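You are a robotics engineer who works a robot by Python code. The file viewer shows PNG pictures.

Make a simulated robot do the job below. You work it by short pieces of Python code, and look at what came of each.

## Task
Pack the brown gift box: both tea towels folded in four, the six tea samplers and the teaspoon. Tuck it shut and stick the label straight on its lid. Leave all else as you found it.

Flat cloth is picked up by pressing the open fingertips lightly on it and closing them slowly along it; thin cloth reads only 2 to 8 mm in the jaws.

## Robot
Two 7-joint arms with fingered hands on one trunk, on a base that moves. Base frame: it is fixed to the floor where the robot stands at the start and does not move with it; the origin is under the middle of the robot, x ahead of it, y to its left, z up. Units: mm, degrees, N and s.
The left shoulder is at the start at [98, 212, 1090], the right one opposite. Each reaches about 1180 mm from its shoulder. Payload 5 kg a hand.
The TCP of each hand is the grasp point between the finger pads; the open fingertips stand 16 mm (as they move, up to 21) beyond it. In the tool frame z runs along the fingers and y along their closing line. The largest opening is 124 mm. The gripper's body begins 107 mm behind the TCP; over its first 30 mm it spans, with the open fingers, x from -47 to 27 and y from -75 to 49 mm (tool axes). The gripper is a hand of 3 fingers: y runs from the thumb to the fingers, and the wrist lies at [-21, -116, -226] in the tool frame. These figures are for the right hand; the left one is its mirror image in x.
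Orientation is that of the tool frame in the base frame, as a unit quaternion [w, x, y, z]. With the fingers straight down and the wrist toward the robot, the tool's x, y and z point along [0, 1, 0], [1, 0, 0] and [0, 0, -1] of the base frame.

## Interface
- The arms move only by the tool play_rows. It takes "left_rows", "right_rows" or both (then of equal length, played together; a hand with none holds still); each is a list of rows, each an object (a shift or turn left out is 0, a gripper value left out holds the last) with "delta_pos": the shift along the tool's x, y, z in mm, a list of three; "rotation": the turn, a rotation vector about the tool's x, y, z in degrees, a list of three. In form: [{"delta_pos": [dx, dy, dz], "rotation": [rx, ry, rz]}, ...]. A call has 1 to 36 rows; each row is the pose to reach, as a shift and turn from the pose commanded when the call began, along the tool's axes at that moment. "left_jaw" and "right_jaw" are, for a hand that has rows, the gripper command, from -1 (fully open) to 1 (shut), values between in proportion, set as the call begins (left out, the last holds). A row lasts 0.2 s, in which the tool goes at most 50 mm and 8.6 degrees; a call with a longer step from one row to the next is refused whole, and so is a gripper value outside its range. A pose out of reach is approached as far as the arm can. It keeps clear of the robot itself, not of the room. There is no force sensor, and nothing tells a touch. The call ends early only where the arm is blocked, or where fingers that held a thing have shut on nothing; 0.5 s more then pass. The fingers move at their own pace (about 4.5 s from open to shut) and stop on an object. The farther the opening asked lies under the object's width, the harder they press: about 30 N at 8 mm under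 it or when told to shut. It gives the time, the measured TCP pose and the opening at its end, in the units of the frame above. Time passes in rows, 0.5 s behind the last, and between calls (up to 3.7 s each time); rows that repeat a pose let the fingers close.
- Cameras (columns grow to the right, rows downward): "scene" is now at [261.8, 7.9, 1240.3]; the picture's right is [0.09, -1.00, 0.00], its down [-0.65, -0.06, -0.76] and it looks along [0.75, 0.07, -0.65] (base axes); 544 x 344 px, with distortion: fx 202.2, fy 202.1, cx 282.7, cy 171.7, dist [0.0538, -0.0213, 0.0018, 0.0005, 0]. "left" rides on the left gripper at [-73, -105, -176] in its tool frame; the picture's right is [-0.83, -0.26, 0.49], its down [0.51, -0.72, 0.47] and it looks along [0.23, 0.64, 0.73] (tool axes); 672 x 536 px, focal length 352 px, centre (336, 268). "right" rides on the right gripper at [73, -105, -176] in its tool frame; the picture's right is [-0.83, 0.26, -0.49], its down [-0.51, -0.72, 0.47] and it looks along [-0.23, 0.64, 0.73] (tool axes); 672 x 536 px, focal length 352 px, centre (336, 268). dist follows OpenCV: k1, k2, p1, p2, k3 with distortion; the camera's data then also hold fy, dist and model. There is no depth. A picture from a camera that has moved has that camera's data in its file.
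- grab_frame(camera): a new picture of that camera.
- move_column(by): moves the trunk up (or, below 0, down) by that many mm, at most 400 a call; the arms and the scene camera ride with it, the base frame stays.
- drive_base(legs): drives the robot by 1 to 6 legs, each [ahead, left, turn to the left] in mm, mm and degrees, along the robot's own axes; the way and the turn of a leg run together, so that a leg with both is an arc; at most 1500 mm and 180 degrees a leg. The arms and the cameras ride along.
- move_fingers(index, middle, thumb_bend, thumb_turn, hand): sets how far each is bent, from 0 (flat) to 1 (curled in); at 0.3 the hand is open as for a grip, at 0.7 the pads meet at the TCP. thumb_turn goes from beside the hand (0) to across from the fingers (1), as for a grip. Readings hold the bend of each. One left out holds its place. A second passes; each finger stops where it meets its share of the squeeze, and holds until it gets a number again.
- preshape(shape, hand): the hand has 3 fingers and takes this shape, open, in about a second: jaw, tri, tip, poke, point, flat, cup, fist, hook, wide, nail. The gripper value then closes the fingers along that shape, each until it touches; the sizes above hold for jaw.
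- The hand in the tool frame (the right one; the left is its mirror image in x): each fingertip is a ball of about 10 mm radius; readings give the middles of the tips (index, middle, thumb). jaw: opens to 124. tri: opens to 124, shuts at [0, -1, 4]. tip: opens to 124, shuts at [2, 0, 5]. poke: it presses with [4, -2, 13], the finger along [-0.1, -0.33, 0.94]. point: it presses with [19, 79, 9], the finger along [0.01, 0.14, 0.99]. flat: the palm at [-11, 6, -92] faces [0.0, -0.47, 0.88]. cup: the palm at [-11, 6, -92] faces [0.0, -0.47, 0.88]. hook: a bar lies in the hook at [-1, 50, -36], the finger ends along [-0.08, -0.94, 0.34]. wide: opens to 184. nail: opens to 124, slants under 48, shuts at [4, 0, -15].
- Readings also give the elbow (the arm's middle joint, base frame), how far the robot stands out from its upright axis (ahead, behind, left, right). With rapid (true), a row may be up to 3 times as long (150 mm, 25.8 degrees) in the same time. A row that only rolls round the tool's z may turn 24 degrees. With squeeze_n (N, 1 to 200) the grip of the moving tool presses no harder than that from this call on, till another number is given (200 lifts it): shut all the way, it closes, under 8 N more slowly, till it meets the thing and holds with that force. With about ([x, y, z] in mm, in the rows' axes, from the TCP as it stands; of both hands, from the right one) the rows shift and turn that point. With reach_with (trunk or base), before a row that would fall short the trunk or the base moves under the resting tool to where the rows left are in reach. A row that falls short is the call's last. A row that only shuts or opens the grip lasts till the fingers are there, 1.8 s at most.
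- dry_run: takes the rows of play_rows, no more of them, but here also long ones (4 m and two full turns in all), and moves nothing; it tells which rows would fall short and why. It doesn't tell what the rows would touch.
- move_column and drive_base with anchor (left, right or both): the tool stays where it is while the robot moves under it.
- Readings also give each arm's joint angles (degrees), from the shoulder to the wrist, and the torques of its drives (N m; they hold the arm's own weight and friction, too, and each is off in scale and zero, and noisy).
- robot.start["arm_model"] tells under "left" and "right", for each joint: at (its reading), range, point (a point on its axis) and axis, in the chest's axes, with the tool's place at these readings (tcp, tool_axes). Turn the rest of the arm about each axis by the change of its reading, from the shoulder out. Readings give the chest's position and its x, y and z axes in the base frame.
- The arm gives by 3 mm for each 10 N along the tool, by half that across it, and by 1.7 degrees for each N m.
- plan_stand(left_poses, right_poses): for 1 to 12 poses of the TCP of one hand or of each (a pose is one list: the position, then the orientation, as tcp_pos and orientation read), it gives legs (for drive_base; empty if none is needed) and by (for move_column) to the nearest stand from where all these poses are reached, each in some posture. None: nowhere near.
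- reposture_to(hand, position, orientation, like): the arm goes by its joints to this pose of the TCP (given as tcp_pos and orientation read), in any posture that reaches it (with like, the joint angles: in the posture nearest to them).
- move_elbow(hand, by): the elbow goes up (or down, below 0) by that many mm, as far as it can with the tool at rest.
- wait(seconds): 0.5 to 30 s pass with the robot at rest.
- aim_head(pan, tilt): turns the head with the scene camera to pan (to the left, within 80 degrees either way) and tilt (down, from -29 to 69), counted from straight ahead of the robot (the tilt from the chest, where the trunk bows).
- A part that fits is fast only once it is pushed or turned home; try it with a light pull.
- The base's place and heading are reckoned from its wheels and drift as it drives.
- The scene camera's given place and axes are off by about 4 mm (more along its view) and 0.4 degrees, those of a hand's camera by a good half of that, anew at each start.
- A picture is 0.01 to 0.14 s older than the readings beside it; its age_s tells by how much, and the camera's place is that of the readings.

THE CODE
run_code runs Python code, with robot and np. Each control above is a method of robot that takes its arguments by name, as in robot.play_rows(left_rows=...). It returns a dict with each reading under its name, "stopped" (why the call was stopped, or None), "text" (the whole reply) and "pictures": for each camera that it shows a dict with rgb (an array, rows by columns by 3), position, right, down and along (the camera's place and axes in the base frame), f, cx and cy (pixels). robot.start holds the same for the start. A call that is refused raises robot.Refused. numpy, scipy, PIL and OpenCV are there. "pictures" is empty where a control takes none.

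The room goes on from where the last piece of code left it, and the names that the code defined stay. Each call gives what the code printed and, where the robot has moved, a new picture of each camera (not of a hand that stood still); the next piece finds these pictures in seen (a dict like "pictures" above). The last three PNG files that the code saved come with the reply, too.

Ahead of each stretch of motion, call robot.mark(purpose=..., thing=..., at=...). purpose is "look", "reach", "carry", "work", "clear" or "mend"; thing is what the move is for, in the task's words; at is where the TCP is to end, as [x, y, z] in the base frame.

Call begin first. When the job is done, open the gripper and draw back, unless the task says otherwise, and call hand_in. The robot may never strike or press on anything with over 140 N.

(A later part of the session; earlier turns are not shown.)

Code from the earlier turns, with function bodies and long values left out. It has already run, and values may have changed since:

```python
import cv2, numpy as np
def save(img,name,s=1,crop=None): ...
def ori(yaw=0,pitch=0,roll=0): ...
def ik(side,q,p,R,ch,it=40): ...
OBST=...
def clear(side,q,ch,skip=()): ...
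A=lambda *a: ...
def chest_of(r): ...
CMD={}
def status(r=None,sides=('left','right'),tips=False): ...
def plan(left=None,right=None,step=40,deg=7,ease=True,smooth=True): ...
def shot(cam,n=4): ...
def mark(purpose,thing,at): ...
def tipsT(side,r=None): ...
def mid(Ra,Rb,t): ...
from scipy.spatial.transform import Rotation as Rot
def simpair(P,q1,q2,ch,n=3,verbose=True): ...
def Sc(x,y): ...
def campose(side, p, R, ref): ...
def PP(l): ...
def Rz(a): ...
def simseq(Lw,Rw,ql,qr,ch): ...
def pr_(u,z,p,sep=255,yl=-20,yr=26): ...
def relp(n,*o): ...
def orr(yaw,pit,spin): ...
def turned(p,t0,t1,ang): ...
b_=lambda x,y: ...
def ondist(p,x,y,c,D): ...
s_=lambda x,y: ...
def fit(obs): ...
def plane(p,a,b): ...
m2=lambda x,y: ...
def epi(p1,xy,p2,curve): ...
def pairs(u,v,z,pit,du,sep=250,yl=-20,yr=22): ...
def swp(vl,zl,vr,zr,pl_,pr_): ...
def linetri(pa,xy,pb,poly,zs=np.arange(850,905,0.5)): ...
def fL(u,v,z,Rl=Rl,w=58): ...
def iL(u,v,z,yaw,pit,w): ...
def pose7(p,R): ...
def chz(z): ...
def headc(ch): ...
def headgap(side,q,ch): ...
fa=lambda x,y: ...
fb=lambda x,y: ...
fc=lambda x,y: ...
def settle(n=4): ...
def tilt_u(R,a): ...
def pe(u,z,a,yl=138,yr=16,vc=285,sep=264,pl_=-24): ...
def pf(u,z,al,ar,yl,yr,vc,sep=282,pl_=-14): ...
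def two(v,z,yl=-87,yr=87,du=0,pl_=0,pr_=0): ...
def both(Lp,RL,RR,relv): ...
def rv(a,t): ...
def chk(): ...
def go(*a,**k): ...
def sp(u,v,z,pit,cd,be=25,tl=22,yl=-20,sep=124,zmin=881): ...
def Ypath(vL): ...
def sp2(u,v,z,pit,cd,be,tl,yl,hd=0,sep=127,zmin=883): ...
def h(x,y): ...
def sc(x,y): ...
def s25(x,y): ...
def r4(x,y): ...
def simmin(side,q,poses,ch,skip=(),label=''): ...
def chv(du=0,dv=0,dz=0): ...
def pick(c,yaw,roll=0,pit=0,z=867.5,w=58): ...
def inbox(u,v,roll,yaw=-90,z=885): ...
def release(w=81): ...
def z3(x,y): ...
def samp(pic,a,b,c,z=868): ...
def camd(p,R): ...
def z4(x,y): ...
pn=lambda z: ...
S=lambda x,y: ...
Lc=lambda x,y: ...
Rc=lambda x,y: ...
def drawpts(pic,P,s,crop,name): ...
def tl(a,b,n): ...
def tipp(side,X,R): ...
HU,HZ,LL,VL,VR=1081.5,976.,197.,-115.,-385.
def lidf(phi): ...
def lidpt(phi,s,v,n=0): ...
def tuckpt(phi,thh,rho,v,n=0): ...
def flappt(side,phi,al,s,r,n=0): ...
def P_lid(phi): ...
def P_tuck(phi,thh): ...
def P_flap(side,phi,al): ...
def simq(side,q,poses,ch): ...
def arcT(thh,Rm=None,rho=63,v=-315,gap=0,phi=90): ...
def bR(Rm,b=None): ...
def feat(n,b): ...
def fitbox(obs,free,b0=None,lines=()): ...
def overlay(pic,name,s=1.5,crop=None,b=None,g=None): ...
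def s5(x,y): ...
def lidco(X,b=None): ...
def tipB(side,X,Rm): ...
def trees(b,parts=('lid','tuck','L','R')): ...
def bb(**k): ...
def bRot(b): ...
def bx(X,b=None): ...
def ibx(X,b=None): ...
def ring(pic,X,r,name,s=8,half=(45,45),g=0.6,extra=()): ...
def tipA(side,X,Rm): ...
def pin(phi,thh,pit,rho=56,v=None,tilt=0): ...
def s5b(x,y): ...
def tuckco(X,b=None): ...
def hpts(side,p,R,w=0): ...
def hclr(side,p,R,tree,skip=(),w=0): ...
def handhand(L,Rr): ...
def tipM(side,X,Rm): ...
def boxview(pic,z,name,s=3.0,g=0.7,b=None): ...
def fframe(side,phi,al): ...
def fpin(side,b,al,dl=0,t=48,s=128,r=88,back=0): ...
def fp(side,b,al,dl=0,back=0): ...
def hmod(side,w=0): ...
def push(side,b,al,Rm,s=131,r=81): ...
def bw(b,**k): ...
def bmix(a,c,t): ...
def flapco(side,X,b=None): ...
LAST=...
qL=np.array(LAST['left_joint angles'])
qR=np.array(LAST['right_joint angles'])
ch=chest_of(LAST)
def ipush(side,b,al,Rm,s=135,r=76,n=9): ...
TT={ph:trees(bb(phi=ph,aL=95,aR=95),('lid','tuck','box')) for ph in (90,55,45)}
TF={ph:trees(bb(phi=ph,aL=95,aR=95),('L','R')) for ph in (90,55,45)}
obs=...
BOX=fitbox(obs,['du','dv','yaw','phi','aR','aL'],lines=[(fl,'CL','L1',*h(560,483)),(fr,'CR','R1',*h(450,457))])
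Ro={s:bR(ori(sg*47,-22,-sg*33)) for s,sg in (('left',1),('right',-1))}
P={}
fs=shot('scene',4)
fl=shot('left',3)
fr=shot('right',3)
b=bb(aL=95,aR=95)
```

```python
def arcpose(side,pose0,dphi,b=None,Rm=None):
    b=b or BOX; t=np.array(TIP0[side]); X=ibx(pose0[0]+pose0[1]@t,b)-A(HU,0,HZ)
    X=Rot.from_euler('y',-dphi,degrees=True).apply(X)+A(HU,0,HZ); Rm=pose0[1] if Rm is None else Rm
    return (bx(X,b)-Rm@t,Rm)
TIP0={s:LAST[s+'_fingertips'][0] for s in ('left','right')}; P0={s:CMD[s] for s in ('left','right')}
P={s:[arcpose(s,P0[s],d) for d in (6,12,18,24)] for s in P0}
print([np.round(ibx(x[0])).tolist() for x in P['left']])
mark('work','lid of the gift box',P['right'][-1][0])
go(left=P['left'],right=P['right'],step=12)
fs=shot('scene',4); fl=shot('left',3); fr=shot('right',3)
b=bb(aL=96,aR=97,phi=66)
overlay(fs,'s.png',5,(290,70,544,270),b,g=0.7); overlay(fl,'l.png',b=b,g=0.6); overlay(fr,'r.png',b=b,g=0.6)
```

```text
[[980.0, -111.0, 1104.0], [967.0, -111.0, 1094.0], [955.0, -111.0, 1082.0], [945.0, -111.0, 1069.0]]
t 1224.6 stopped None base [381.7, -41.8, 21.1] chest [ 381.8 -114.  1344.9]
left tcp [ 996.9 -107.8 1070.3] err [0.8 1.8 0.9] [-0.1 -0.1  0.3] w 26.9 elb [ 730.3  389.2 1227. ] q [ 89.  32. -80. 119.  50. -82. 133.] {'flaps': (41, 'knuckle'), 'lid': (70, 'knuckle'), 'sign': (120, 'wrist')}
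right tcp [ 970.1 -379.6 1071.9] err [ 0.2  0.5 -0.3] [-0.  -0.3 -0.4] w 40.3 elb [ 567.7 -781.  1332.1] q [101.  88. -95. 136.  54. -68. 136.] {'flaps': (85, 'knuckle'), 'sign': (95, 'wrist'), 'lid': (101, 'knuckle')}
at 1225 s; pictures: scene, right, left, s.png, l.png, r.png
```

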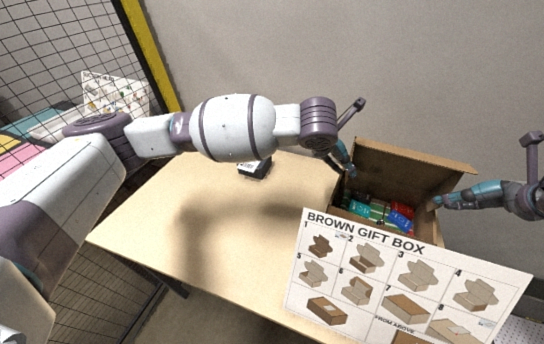

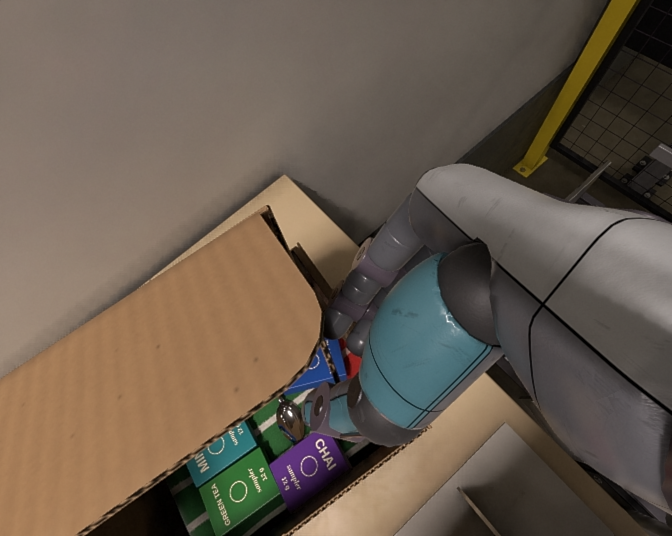

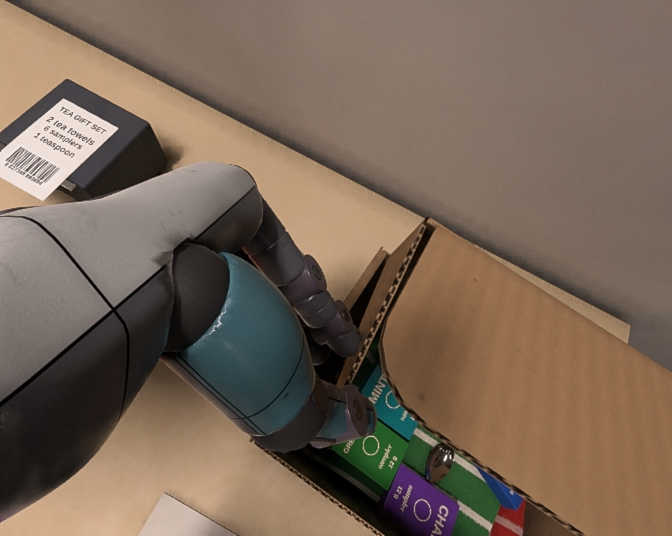

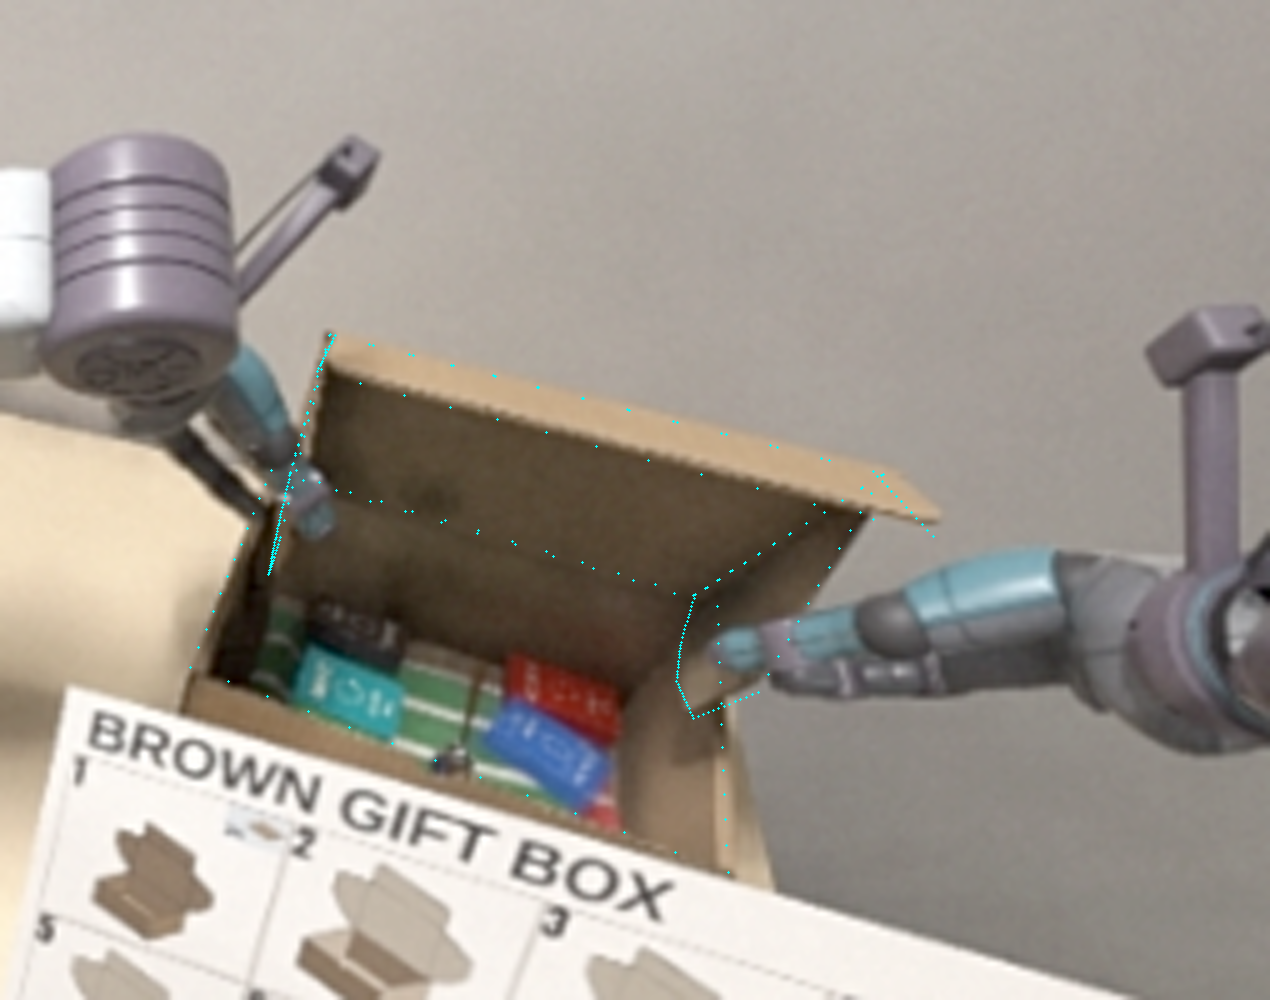

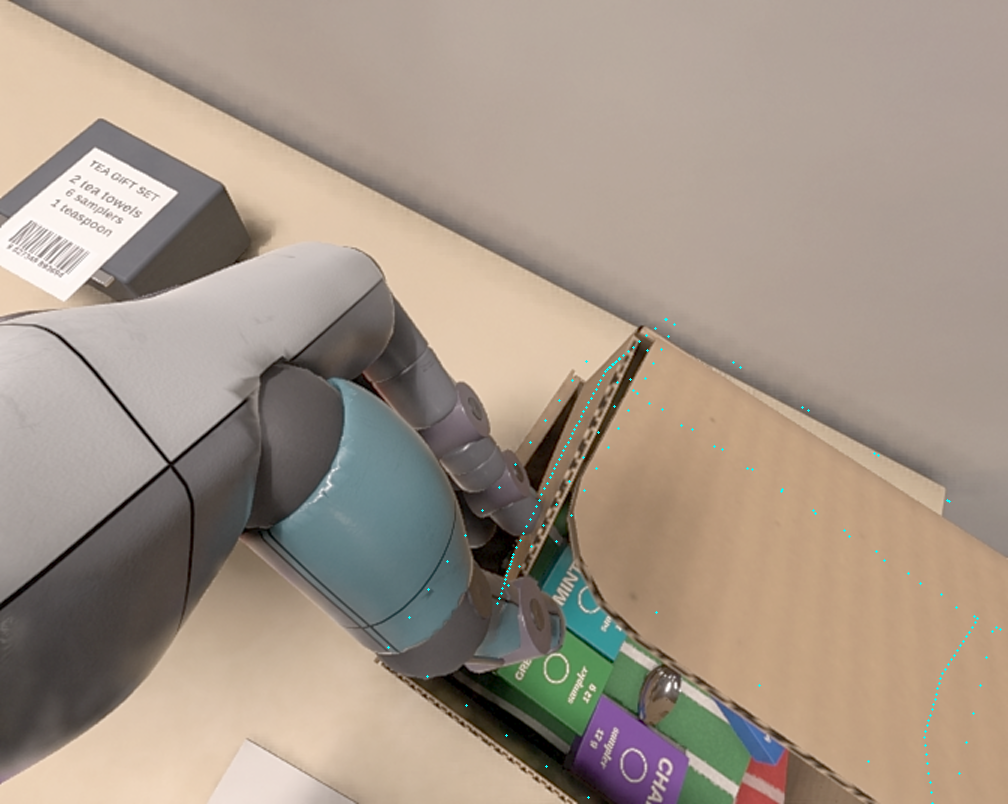

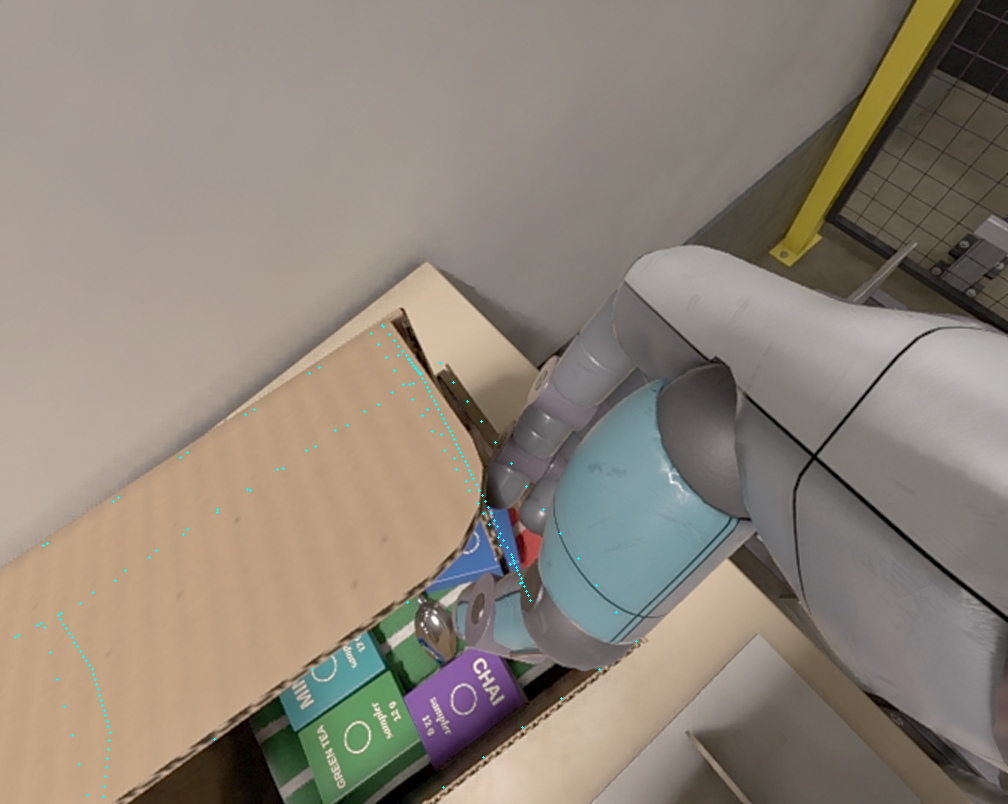

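```python
fl_lab1=fl; fs=shot('scene',8)
BOX.update(phi=67,aL=96,aR=98)
boxview(fs,886,'s.png',g=0.6); boxview(fr,886,'r.png',g=0.6); boxview(fl,886,'l.png',g=0.6); status(LAST,tips=True)
```

```text
t 1224.6 stopped None base [381.7, -41.8, 21.1] chest [ 381.8 -114.  1344.9]
left tcp [ 996.9 -107.8 1070.3] err [0.8 1.8 0.9] [-0.1 -0.1  0.3] w 26.9 elb [ 730.3  389.2 1227. ] q [ 89.  32. -80. 119.  50. -82. 133.] {'flaps': (41, 'knuckle'), 'lid': (70, 'knuckle'), 'sign': (120, 'wrist')}
   tips [[-8.3, -3.1, 2.6], [13.7, 4.3, 5.5], [0.7, -43.7, 2.0]] bend [0.71, 0.71, 0.57, 1.0] tau [33.45, -1.4, 15.83, 4.48, -0.64, 0.61, -0.32]
right tcp [ 970.1 -379.6 1071.9] err [ 0.2  0.5 -0.3] [-0.  -0.3 -0.4] w 40.3 elb [ 567.7 -781.  1332.1] q [101.  88. -95. 136.  54. -68. 136.] {'flaps': (85, 'knuckle'), 'sign': (95, 'wrist'), 'lid': (101, 'knuckle')}
   tips [[7.7, 8.1, 3.9], [-16.2, 7.8, 3.8], [-2.8, -46.0, 2.9]] bend [0.7, 0.71, 0.6, 1.0] tau [15.39, 1.55, 14.95, 0.93, -0.58, 0.23, 0.0]
at 1225 s; pictures: s.png, r.png, l.png
```

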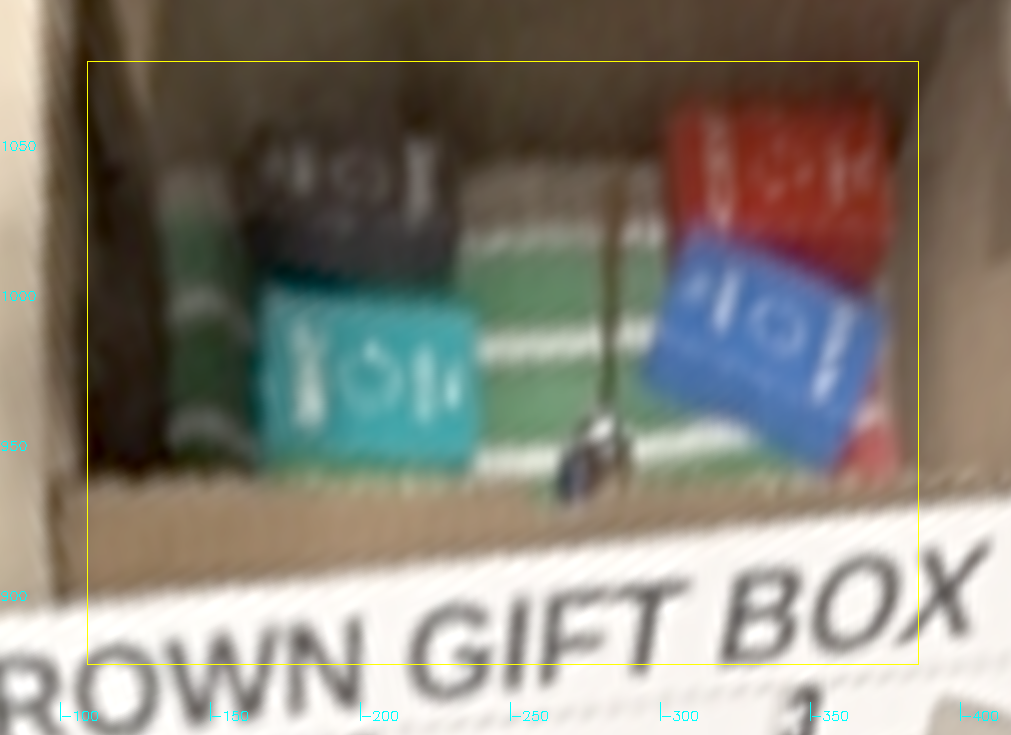

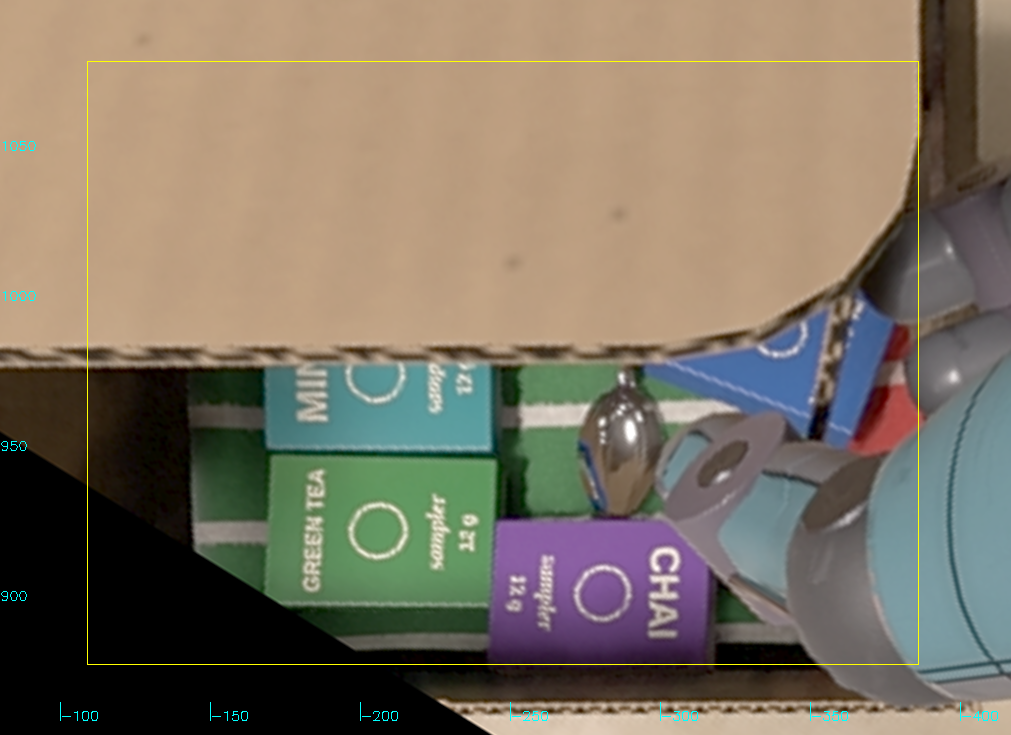

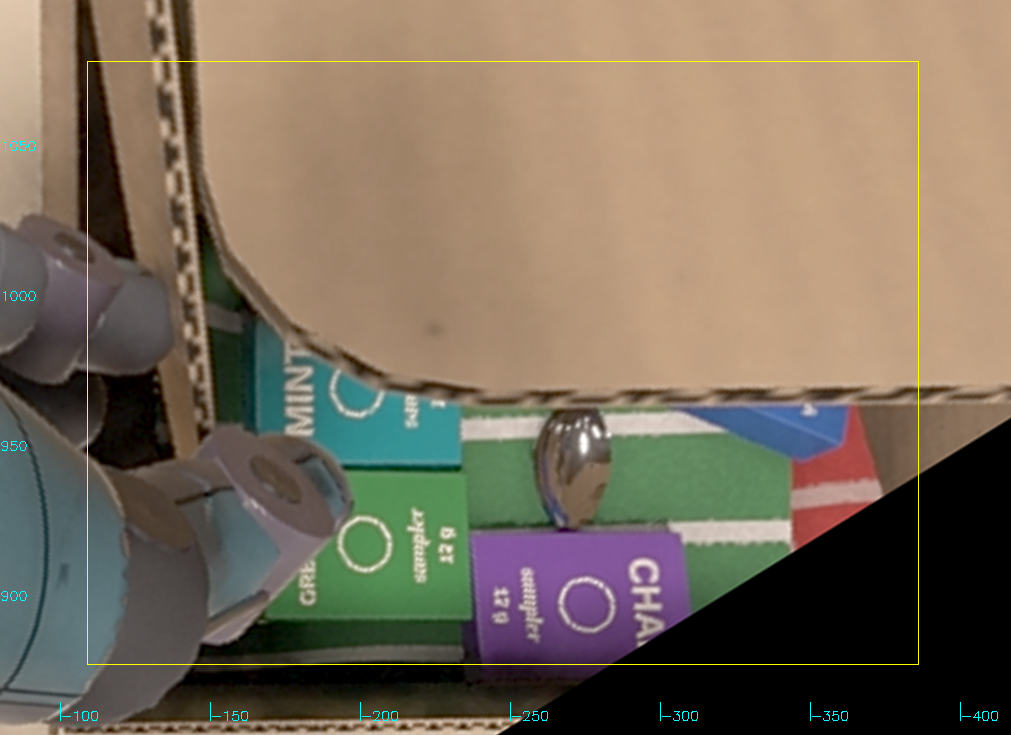

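```python
P={s:[arcpose(s,P0[s],d) for d in (30,36,42)] for s in P0}
qR=np.array(LAST['right_joint angles']); ch=chest_of(LAST)
simmin('right',qR,P['right'],ch,('lid','flaps','bleft','bright','bfront'))
mark('work','lid of the gift box',P['right'][-1][0])
go(left=P['left'],right=P['right'],step=12)
fs=shot('scene',4); fl=shot('left',3); fr=shot('right',3)
b=bb(phi=49)
overlay(fs,'s.png',5,(290,70,544,270),b,g=0.7); overlay(fl,'l.png',b=b,g=0.6); overlay(fr,'r.png',b=b,g=0.6)
```

```text
[ 961 -379 1059] err 0 q [100  88 -96 136  52 -67 137] elb [ 563 -782 1331] {}
 [ 953 -378 1046] err 0 q [ 99  89 -97 137  50 -66 138] elb [ 561 -783 1330] {}
 [ 947 -377 1031] err 0 q [ 98  89 -98 138  48 -65 140] elb [ 560 -783 1328] {'sign': (49, 'wrist')}
t 1226.8 stopped None base [381.6, -41.8, 21.0] chest [ 381.4 -113.9 1344.3]
left tcp [ 973.1 -106.  1028. ] err [-1.   0.9  1.8] [-0.2 -0.1  0.2] w 24.2 elb [ 716.3  396.  1202.9] q [ 86.  34. -82. 122.  46. -80. 135.] {'flaps': (66, 'knuckle'), 'sign': (74, 'wrist'), 'lid': (89, 'knuckle')}
right tcp [ 946.8 -377.6 1031.2] err [-0.6 -0.2 -0.2] [-0.  -0.3 -0.4] w 35.0 elb [ 560.2 -783.4 1326.8] q [ 97.  88. -97. 138.  47. -65. 140.] {'sign': (48, 'wrist'), 'bright': (88, 'knuckle'), 'bfront': (101, 'knuckle')}
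at 1227 s; pictures: scene, right, left, s.png, l.png, r.png
```

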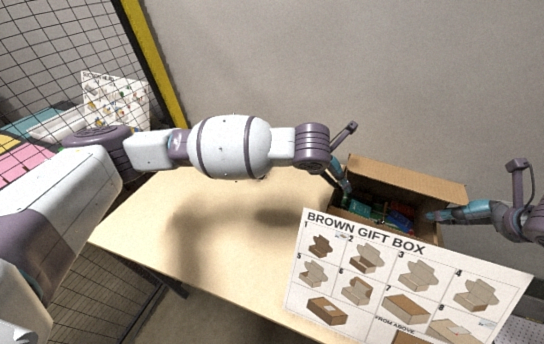

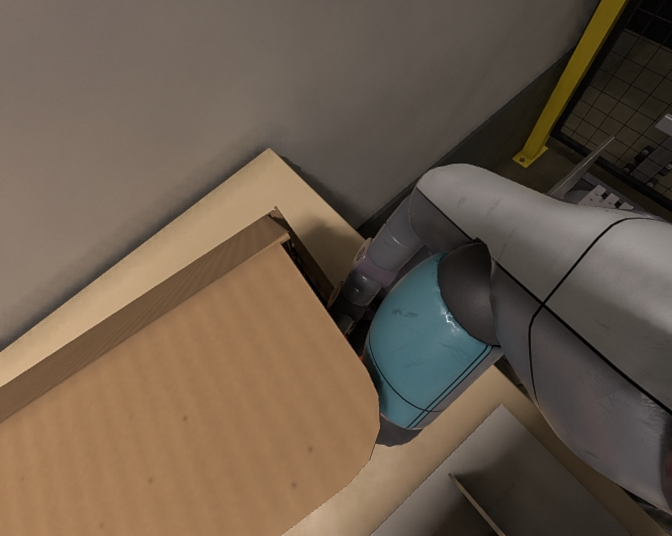

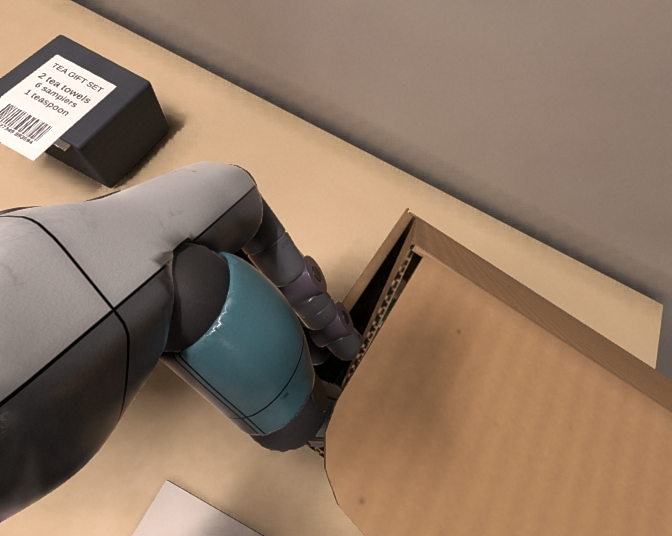

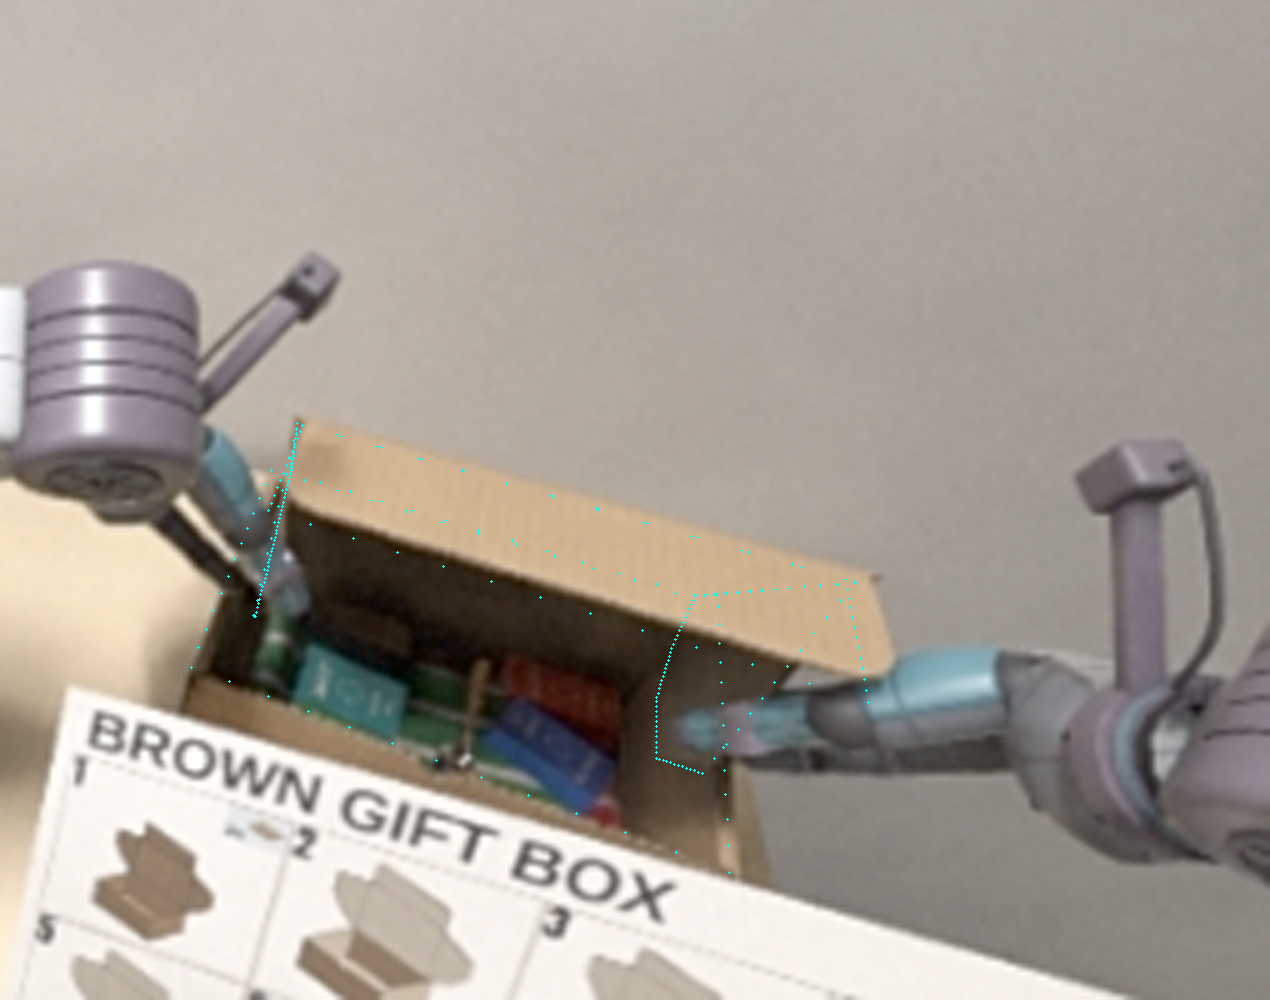

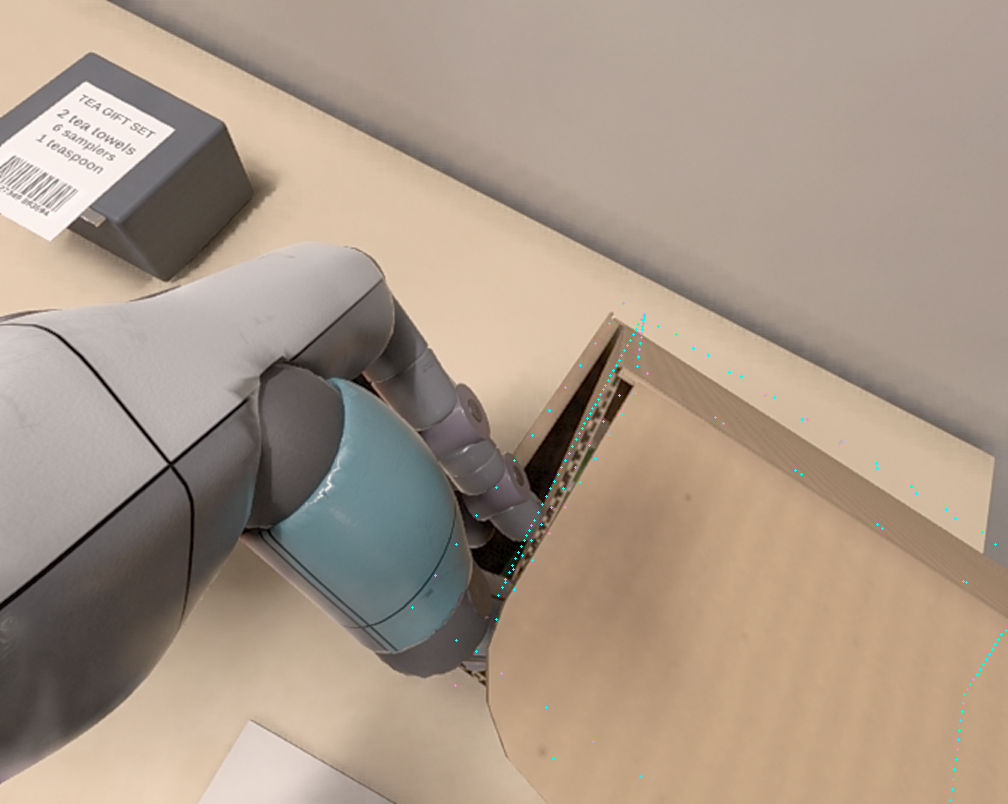

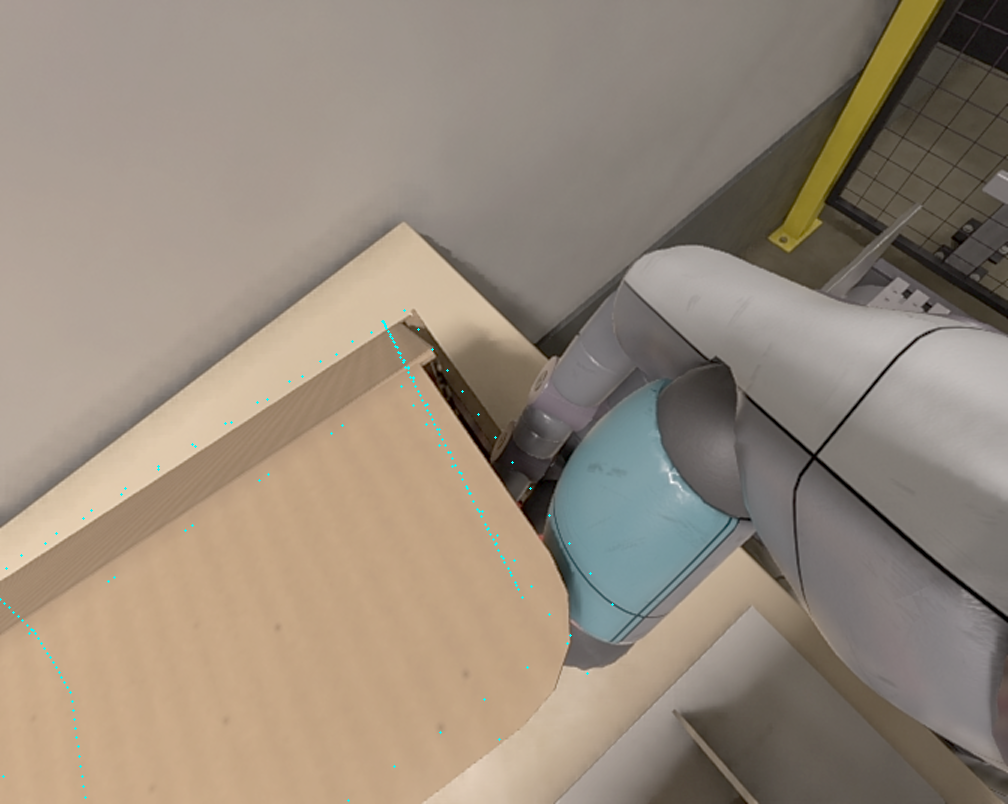

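```python
fl_lab2=fl
obs=[(fl,'CL',*h(620,373)),(fr,'CR',*h(434,352)),(fs,'FLt',*s5(192,677)),(fs,'FRt',*s5(731,878)),(fs,'CR',*s5(880,577)),(fs,'CL',*s5(297,420))]
BOX=fitbox(obs,['du','dv','yaw','phi','th'],b0=bb(phi=50,th=44),lines=[(fs,'TL','TR',*s5(400,537)),(fs,'TL','TR',*s5(700,633)),(fr,'TL','TR',*h(470,764))])
for s in ('left','right'): print(s,[np.round(flapco(s,t),1).tolist() for t in tipsT(s)])
qL=np.array(LAST['left_joint angles']); qR=np.array(LAST['right_joint angles']); ch=chest_of(LAST)
bF=bb(aL=90,aR=90); tAll=trees(bF,('lid','tuck','L','R','box')); bG=bb(aL=90,aR=90,phi=62); tAll2=trees(bG,('lid','tuck','L','R','box'))
RLb=bR(ori(-72,14,-6)); RRp=bR(ori(80,10,2)); Rz=bRot(BOX)
L0,R0=CMD['left'],CMD['right']
def ballpose(side,X,Rm,i): return (bx(X)-Rm@hmod(side)[0][i],Rm)
Lp=[(L0[0]+Rz@A(-7,14,4),L0[1]),(L0[0]+Rz@A(-26,34,14),L0[1]),(L0[0]+Rz@A(-22,85,36),mid(L0[1],RLb,0.1)),(bx((1020,10,1075)),mid(L0[1],RLb,0.5)),(bx((1115,-90,1055)),mid(L0[1],RLb,0.85)),ballpose('left',(1112,-235,1000),RLb,0),ballpose('left',(1101,-255,958),RLb,0)]
Rp=[(R0[0]+Rz@A(-7,-14,4),R0[1]),(R0[0]+Rz@A(-26,-34,14),R0[1]),(R0[0]+Rz@A(-22,-80,42),mid(R0[1],RRp,0.1)),(bx((905,-485,1150)),mid(R0[1],RRp,0.45)),(bx((900,-400,1205)),mid(R0[1],RRp,0.8)),(bx((895,-300,1205)),RRp),(bx((895,-258,1190)),RRp)]
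out,N=plan(Lp,Rp,30,7,True,True); print(N)
for s in out:
    print(s,[hclr(s,p,R.as_matrix(),tAll,w=(-5,33))[0] for p,R in zip(*out[s])]); print('   ',[hclr(s,p,R.as_matrix(),tAll2,w=(-5,33))[0] for p,R in zip(*out[s])])
OB0=dict(OBST)
for k in ('lid','flaps','bfront','bleft','bright'): OBST.pop(k,None)
simpair(list(zip(Lp,Rp)),qL,qR,ch);
```

```text
{'du': 28.6, 'dv': -2.5, 'yaw': -6.0, 'phi': 50.7, 'th': 43.9, 'aL': 96.0, 'aR': 98.0, 'dz': 0.0, 'pit': 0.0, 'rol': 0.0}
[('lCL', 4.9), ('rCR', 6.8), ('sFLt', 0.7), ('sFRt', 2.0), ('sCR', 5.8), ('sCL', 2.4)] [ 1.1 -1.1  0. ]
left [[137.3, 79.4, 5.8], [130.7, 95.9, 21.7], [163.2, 100.7, -13.9]]
right [[128.6, 72.7, 9.0], [131.0, 92.9, 21.6], [163.5, 97.2, -17.7]]
25
left [3, 23, 48, 69, 75, 81, 86, 93, 97, 100, 103, 103, 99, 92, 84, 75, 68, 61, 47, 33, 29, 22, 13, 0, -4]
    [3, 23, 44, 65, 72, 78, 86, 93, 97, 100, 102, 101, 95, 86, 75, 66, 58, 52, 40, 27, 24, 20, 8, -12, -22]
right [-4, 16, 41, 60, 66, 72, 77, 82, 84, 85, 86, 86, 82, 76, 69, 64, 60, 56, 53, 49, 44, 45, 46, 37, 31]
    [-4, 16, 35, 57, 68, 75, 81, 86, 91, 91, 89, 85, 77, 65, 52, 40, 30, 23, 13, 12, 12, 13, 13, 5, -1]
[ 954. -241. 1033.] err 0 gap 239 L [ 86  36 -82 123  46 -80 134] R [ 97  91 -97 138  49 -64 138] {'sign': (49, 'rwrist')}
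[ 935. -240. 1043.] err 0 gap 271 L [ 87  39 -82 126  47 -80 134] R [ 98  95 -97 140  50 -63 135] {'sign': (43, 'rpalm')}
[ 939. -237. 1068.] err 0 gap 331 L [ 88  47 -81 126  51 -70 117] R [ 98 104 -94 137  57 -53 111] {'sign': (50, 'rpalm')}
[ 992. -238. 1112.] err 0 gap 435 L [ 95  45 -86 102  83 -39  40] R [ 99 109 -86 129  96 -40  35] {}
[1036. -251. 1130.] err 0 gap 356 L [ 90  23 -77  73 110 -51 -29] R [106  97 -83 125 117 -51 -13] {}
[1033. -267. 1103.] err 0 gap 198 L [ 88   9 -78  63 109 -54 -47] R [107  83 -82 125 117 -55 -28] {}
[1029. -255. 1075.] err 0 gap 168 L [ 85   7 -79  63 108 -51 -47] R [107  79 -84 126 112 -52 -22] {}
at 1227 s; pictures: none, as the robot has not moved
```

```python
import datetime, inspect
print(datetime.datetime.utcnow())
print(BOX)
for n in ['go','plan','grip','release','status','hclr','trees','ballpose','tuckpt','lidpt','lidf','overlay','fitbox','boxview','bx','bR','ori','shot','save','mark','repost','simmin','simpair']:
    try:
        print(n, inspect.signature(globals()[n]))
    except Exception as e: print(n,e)
print([ (np.round(p,0)) for p,R in Lp]); print([ (np.round(p,0)) for p,R in Rp])
fs1=shot('scene','cur_s'); fl1=shot('left','cur_l'); fr1=shot('right','cur_r')
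```

```text
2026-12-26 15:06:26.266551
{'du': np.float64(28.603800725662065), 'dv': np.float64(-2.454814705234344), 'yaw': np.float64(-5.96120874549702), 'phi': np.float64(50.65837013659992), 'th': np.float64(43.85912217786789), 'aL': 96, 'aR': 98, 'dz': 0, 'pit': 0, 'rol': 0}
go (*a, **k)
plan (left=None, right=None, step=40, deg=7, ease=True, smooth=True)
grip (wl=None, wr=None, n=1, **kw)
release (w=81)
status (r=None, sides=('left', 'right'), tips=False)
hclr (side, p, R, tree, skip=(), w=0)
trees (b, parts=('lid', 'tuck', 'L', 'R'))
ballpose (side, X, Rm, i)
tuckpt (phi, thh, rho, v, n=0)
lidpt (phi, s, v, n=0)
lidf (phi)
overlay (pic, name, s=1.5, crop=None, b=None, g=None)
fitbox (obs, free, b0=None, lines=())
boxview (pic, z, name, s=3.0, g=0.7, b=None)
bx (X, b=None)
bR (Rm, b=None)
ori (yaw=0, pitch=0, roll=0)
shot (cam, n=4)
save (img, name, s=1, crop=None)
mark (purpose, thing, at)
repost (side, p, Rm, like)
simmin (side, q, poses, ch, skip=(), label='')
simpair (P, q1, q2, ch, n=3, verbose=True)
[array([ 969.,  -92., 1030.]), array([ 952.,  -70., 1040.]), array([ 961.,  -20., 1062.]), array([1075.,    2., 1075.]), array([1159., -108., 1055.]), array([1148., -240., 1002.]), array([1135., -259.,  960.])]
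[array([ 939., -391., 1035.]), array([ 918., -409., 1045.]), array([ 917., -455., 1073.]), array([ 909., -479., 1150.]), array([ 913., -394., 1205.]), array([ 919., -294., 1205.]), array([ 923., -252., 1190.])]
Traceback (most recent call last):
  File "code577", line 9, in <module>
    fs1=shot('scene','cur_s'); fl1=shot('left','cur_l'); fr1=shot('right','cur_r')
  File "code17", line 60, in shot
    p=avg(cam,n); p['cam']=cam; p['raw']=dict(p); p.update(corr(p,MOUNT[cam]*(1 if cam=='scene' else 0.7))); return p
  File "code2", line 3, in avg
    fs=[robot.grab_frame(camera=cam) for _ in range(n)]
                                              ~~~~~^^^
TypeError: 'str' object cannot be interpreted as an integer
at 1227 s; pictures: none, as the robot has not moved
```

```python
fs1=shot('scene'); fl1=shot('left'); fr1=shot('right')
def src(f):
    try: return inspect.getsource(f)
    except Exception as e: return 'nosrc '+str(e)
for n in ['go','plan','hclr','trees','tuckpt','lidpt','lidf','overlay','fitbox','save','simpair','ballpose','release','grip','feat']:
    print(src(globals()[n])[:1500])
save(fs1['rgb'],'s.png',3,(200,40,520,300))
save(fl1['rgb'],'l.png',1.5); save(fr1['rgb'],'r.png',1.5)
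```

```text
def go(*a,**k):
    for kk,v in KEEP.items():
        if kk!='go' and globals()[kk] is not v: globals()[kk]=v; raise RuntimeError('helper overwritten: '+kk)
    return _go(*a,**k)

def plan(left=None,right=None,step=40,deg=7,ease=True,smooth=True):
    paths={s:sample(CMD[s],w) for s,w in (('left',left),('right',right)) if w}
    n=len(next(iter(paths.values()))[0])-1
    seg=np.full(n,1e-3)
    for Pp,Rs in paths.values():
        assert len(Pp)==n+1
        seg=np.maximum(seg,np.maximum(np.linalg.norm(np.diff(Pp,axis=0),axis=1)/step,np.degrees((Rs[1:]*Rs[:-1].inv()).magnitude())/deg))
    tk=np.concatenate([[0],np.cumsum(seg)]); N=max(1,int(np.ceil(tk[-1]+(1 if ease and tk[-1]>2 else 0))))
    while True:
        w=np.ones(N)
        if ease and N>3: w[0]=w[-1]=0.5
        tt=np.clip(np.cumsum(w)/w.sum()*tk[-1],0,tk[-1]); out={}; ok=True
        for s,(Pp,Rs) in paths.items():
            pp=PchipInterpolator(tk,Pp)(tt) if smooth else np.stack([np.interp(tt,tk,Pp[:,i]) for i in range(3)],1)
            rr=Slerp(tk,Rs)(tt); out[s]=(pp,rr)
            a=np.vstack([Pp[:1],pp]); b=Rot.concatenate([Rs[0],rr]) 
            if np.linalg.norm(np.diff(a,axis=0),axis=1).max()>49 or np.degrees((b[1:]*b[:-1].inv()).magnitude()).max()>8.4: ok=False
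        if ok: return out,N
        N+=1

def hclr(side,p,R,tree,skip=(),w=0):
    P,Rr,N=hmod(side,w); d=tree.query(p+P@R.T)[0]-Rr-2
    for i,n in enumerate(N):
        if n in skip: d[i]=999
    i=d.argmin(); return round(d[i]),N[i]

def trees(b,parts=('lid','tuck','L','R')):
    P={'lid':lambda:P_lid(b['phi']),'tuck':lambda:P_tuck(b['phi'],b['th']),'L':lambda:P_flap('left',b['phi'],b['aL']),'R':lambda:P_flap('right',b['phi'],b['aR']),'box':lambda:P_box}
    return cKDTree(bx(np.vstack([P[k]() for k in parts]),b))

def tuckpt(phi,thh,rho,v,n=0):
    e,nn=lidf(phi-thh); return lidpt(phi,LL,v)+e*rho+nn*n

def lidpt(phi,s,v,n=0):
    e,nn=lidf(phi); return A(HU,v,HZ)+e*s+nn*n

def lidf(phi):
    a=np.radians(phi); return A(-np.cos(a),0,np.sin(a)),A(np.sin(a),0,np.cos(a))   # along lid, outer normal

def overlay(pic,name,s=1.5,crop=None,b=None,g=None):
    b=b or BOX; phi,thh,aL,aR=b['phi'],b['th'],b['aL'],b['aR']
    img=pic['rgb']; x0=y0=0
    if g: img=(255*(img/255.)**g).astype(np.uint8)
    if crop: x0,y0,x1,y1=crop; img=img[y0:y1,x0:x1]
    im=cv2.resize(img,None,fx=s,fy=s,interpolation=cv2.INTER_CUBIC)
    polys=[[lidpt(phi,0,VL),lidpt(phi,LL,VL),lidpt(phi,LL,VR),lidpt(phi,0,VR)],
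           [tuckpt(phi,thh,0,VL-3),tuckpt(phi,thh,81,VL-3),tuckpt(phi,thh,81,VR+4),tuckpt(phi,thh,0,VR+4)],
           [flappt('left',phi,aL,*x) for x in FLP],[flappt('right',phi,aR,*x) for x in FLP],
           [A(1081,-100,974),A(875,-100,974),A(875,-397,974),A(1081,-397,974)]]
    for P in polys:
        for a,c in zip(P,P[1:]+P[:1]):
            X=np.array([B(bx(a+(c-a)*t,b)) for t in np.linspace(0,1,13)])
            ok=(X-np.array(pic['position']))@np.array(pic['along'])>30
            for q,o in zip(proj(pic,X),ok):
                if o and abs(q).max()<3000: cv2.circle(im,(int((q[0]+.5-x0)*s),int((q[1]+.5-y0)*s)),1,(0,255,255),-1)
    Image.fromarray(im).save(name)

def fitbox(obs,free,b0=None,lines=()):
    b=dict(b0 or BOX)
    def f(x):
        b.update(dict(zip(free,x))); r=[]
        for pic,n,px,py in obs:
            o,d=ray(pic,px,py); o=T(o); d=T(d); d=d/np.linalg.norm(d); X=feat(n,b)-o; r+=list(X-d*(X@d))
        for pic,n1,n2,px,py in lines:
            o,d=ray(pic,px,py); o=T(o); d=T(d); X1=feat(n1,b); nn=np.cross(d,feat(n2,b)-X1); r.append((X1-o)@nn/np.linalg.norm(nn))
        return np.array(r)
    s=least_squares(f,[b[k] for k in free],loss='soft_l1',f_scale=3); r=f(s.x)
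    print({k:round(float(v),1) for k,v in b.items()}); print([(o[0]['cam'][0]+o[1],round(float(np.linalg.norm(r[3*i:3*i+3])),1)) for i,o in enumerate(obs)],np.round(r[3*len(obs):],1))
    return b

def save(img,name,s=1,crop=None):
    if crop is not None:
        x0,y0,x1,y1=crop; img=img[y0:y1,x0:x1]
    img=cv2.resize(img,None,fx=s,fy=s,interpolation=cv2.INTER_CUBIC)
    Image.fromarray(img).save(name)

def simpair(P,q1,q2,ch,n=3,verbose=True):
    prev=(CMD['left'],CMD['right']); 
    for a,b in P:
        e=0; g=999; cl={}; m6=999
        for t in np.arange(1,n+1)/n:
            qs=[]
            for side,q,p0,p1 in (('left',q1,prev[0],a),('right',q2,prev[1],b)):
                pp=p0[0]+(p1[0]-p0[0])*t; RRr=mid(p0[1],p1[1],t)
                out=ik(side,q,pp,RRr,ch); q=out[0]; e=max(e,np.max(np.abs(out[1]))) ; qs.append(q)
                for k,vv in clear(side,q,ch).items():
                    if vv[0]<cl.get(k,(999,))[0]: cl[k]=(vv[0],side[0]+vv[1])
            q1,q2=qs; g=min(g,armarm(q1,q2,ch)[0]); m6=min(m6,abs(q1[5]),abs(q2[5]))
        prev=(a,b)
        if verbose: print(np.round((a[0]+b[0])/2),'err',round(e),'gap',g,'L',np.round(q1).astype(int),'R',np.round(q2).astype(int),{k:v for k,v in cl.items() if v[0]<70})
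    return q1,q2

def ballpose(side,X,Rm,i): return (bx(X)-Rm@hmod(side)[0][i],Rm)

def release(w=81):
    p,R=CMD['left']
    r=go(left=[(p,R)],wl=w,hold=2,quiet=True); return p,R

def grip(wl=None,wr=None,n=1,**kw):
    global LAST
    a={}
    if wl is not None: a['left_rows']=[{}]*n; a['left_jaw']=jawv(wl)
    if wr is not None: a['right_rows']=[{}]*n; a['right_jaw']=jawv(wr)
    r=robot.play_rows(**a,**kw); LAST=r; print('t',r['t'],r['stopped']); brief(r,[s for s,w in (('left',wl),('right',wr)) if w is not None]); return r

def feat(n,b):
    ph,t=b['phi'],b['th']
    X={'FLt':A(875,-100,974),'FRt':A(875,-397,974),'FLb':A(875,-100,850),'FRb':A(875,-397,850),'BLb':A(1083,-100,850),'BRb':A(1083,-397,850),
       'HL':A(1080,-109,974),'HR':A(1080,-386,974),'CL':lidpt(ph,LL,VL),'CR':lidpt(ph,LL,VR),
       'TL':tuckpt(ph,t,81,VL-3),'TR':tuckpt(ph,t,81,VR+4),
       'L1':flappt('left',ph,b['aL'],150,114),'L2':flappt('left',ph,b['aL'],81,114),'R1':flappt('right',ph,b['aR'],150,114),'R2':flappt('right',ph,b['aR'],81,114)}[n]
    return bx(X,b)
at 1227 s; pictures: s.png, l.png, r.png
```

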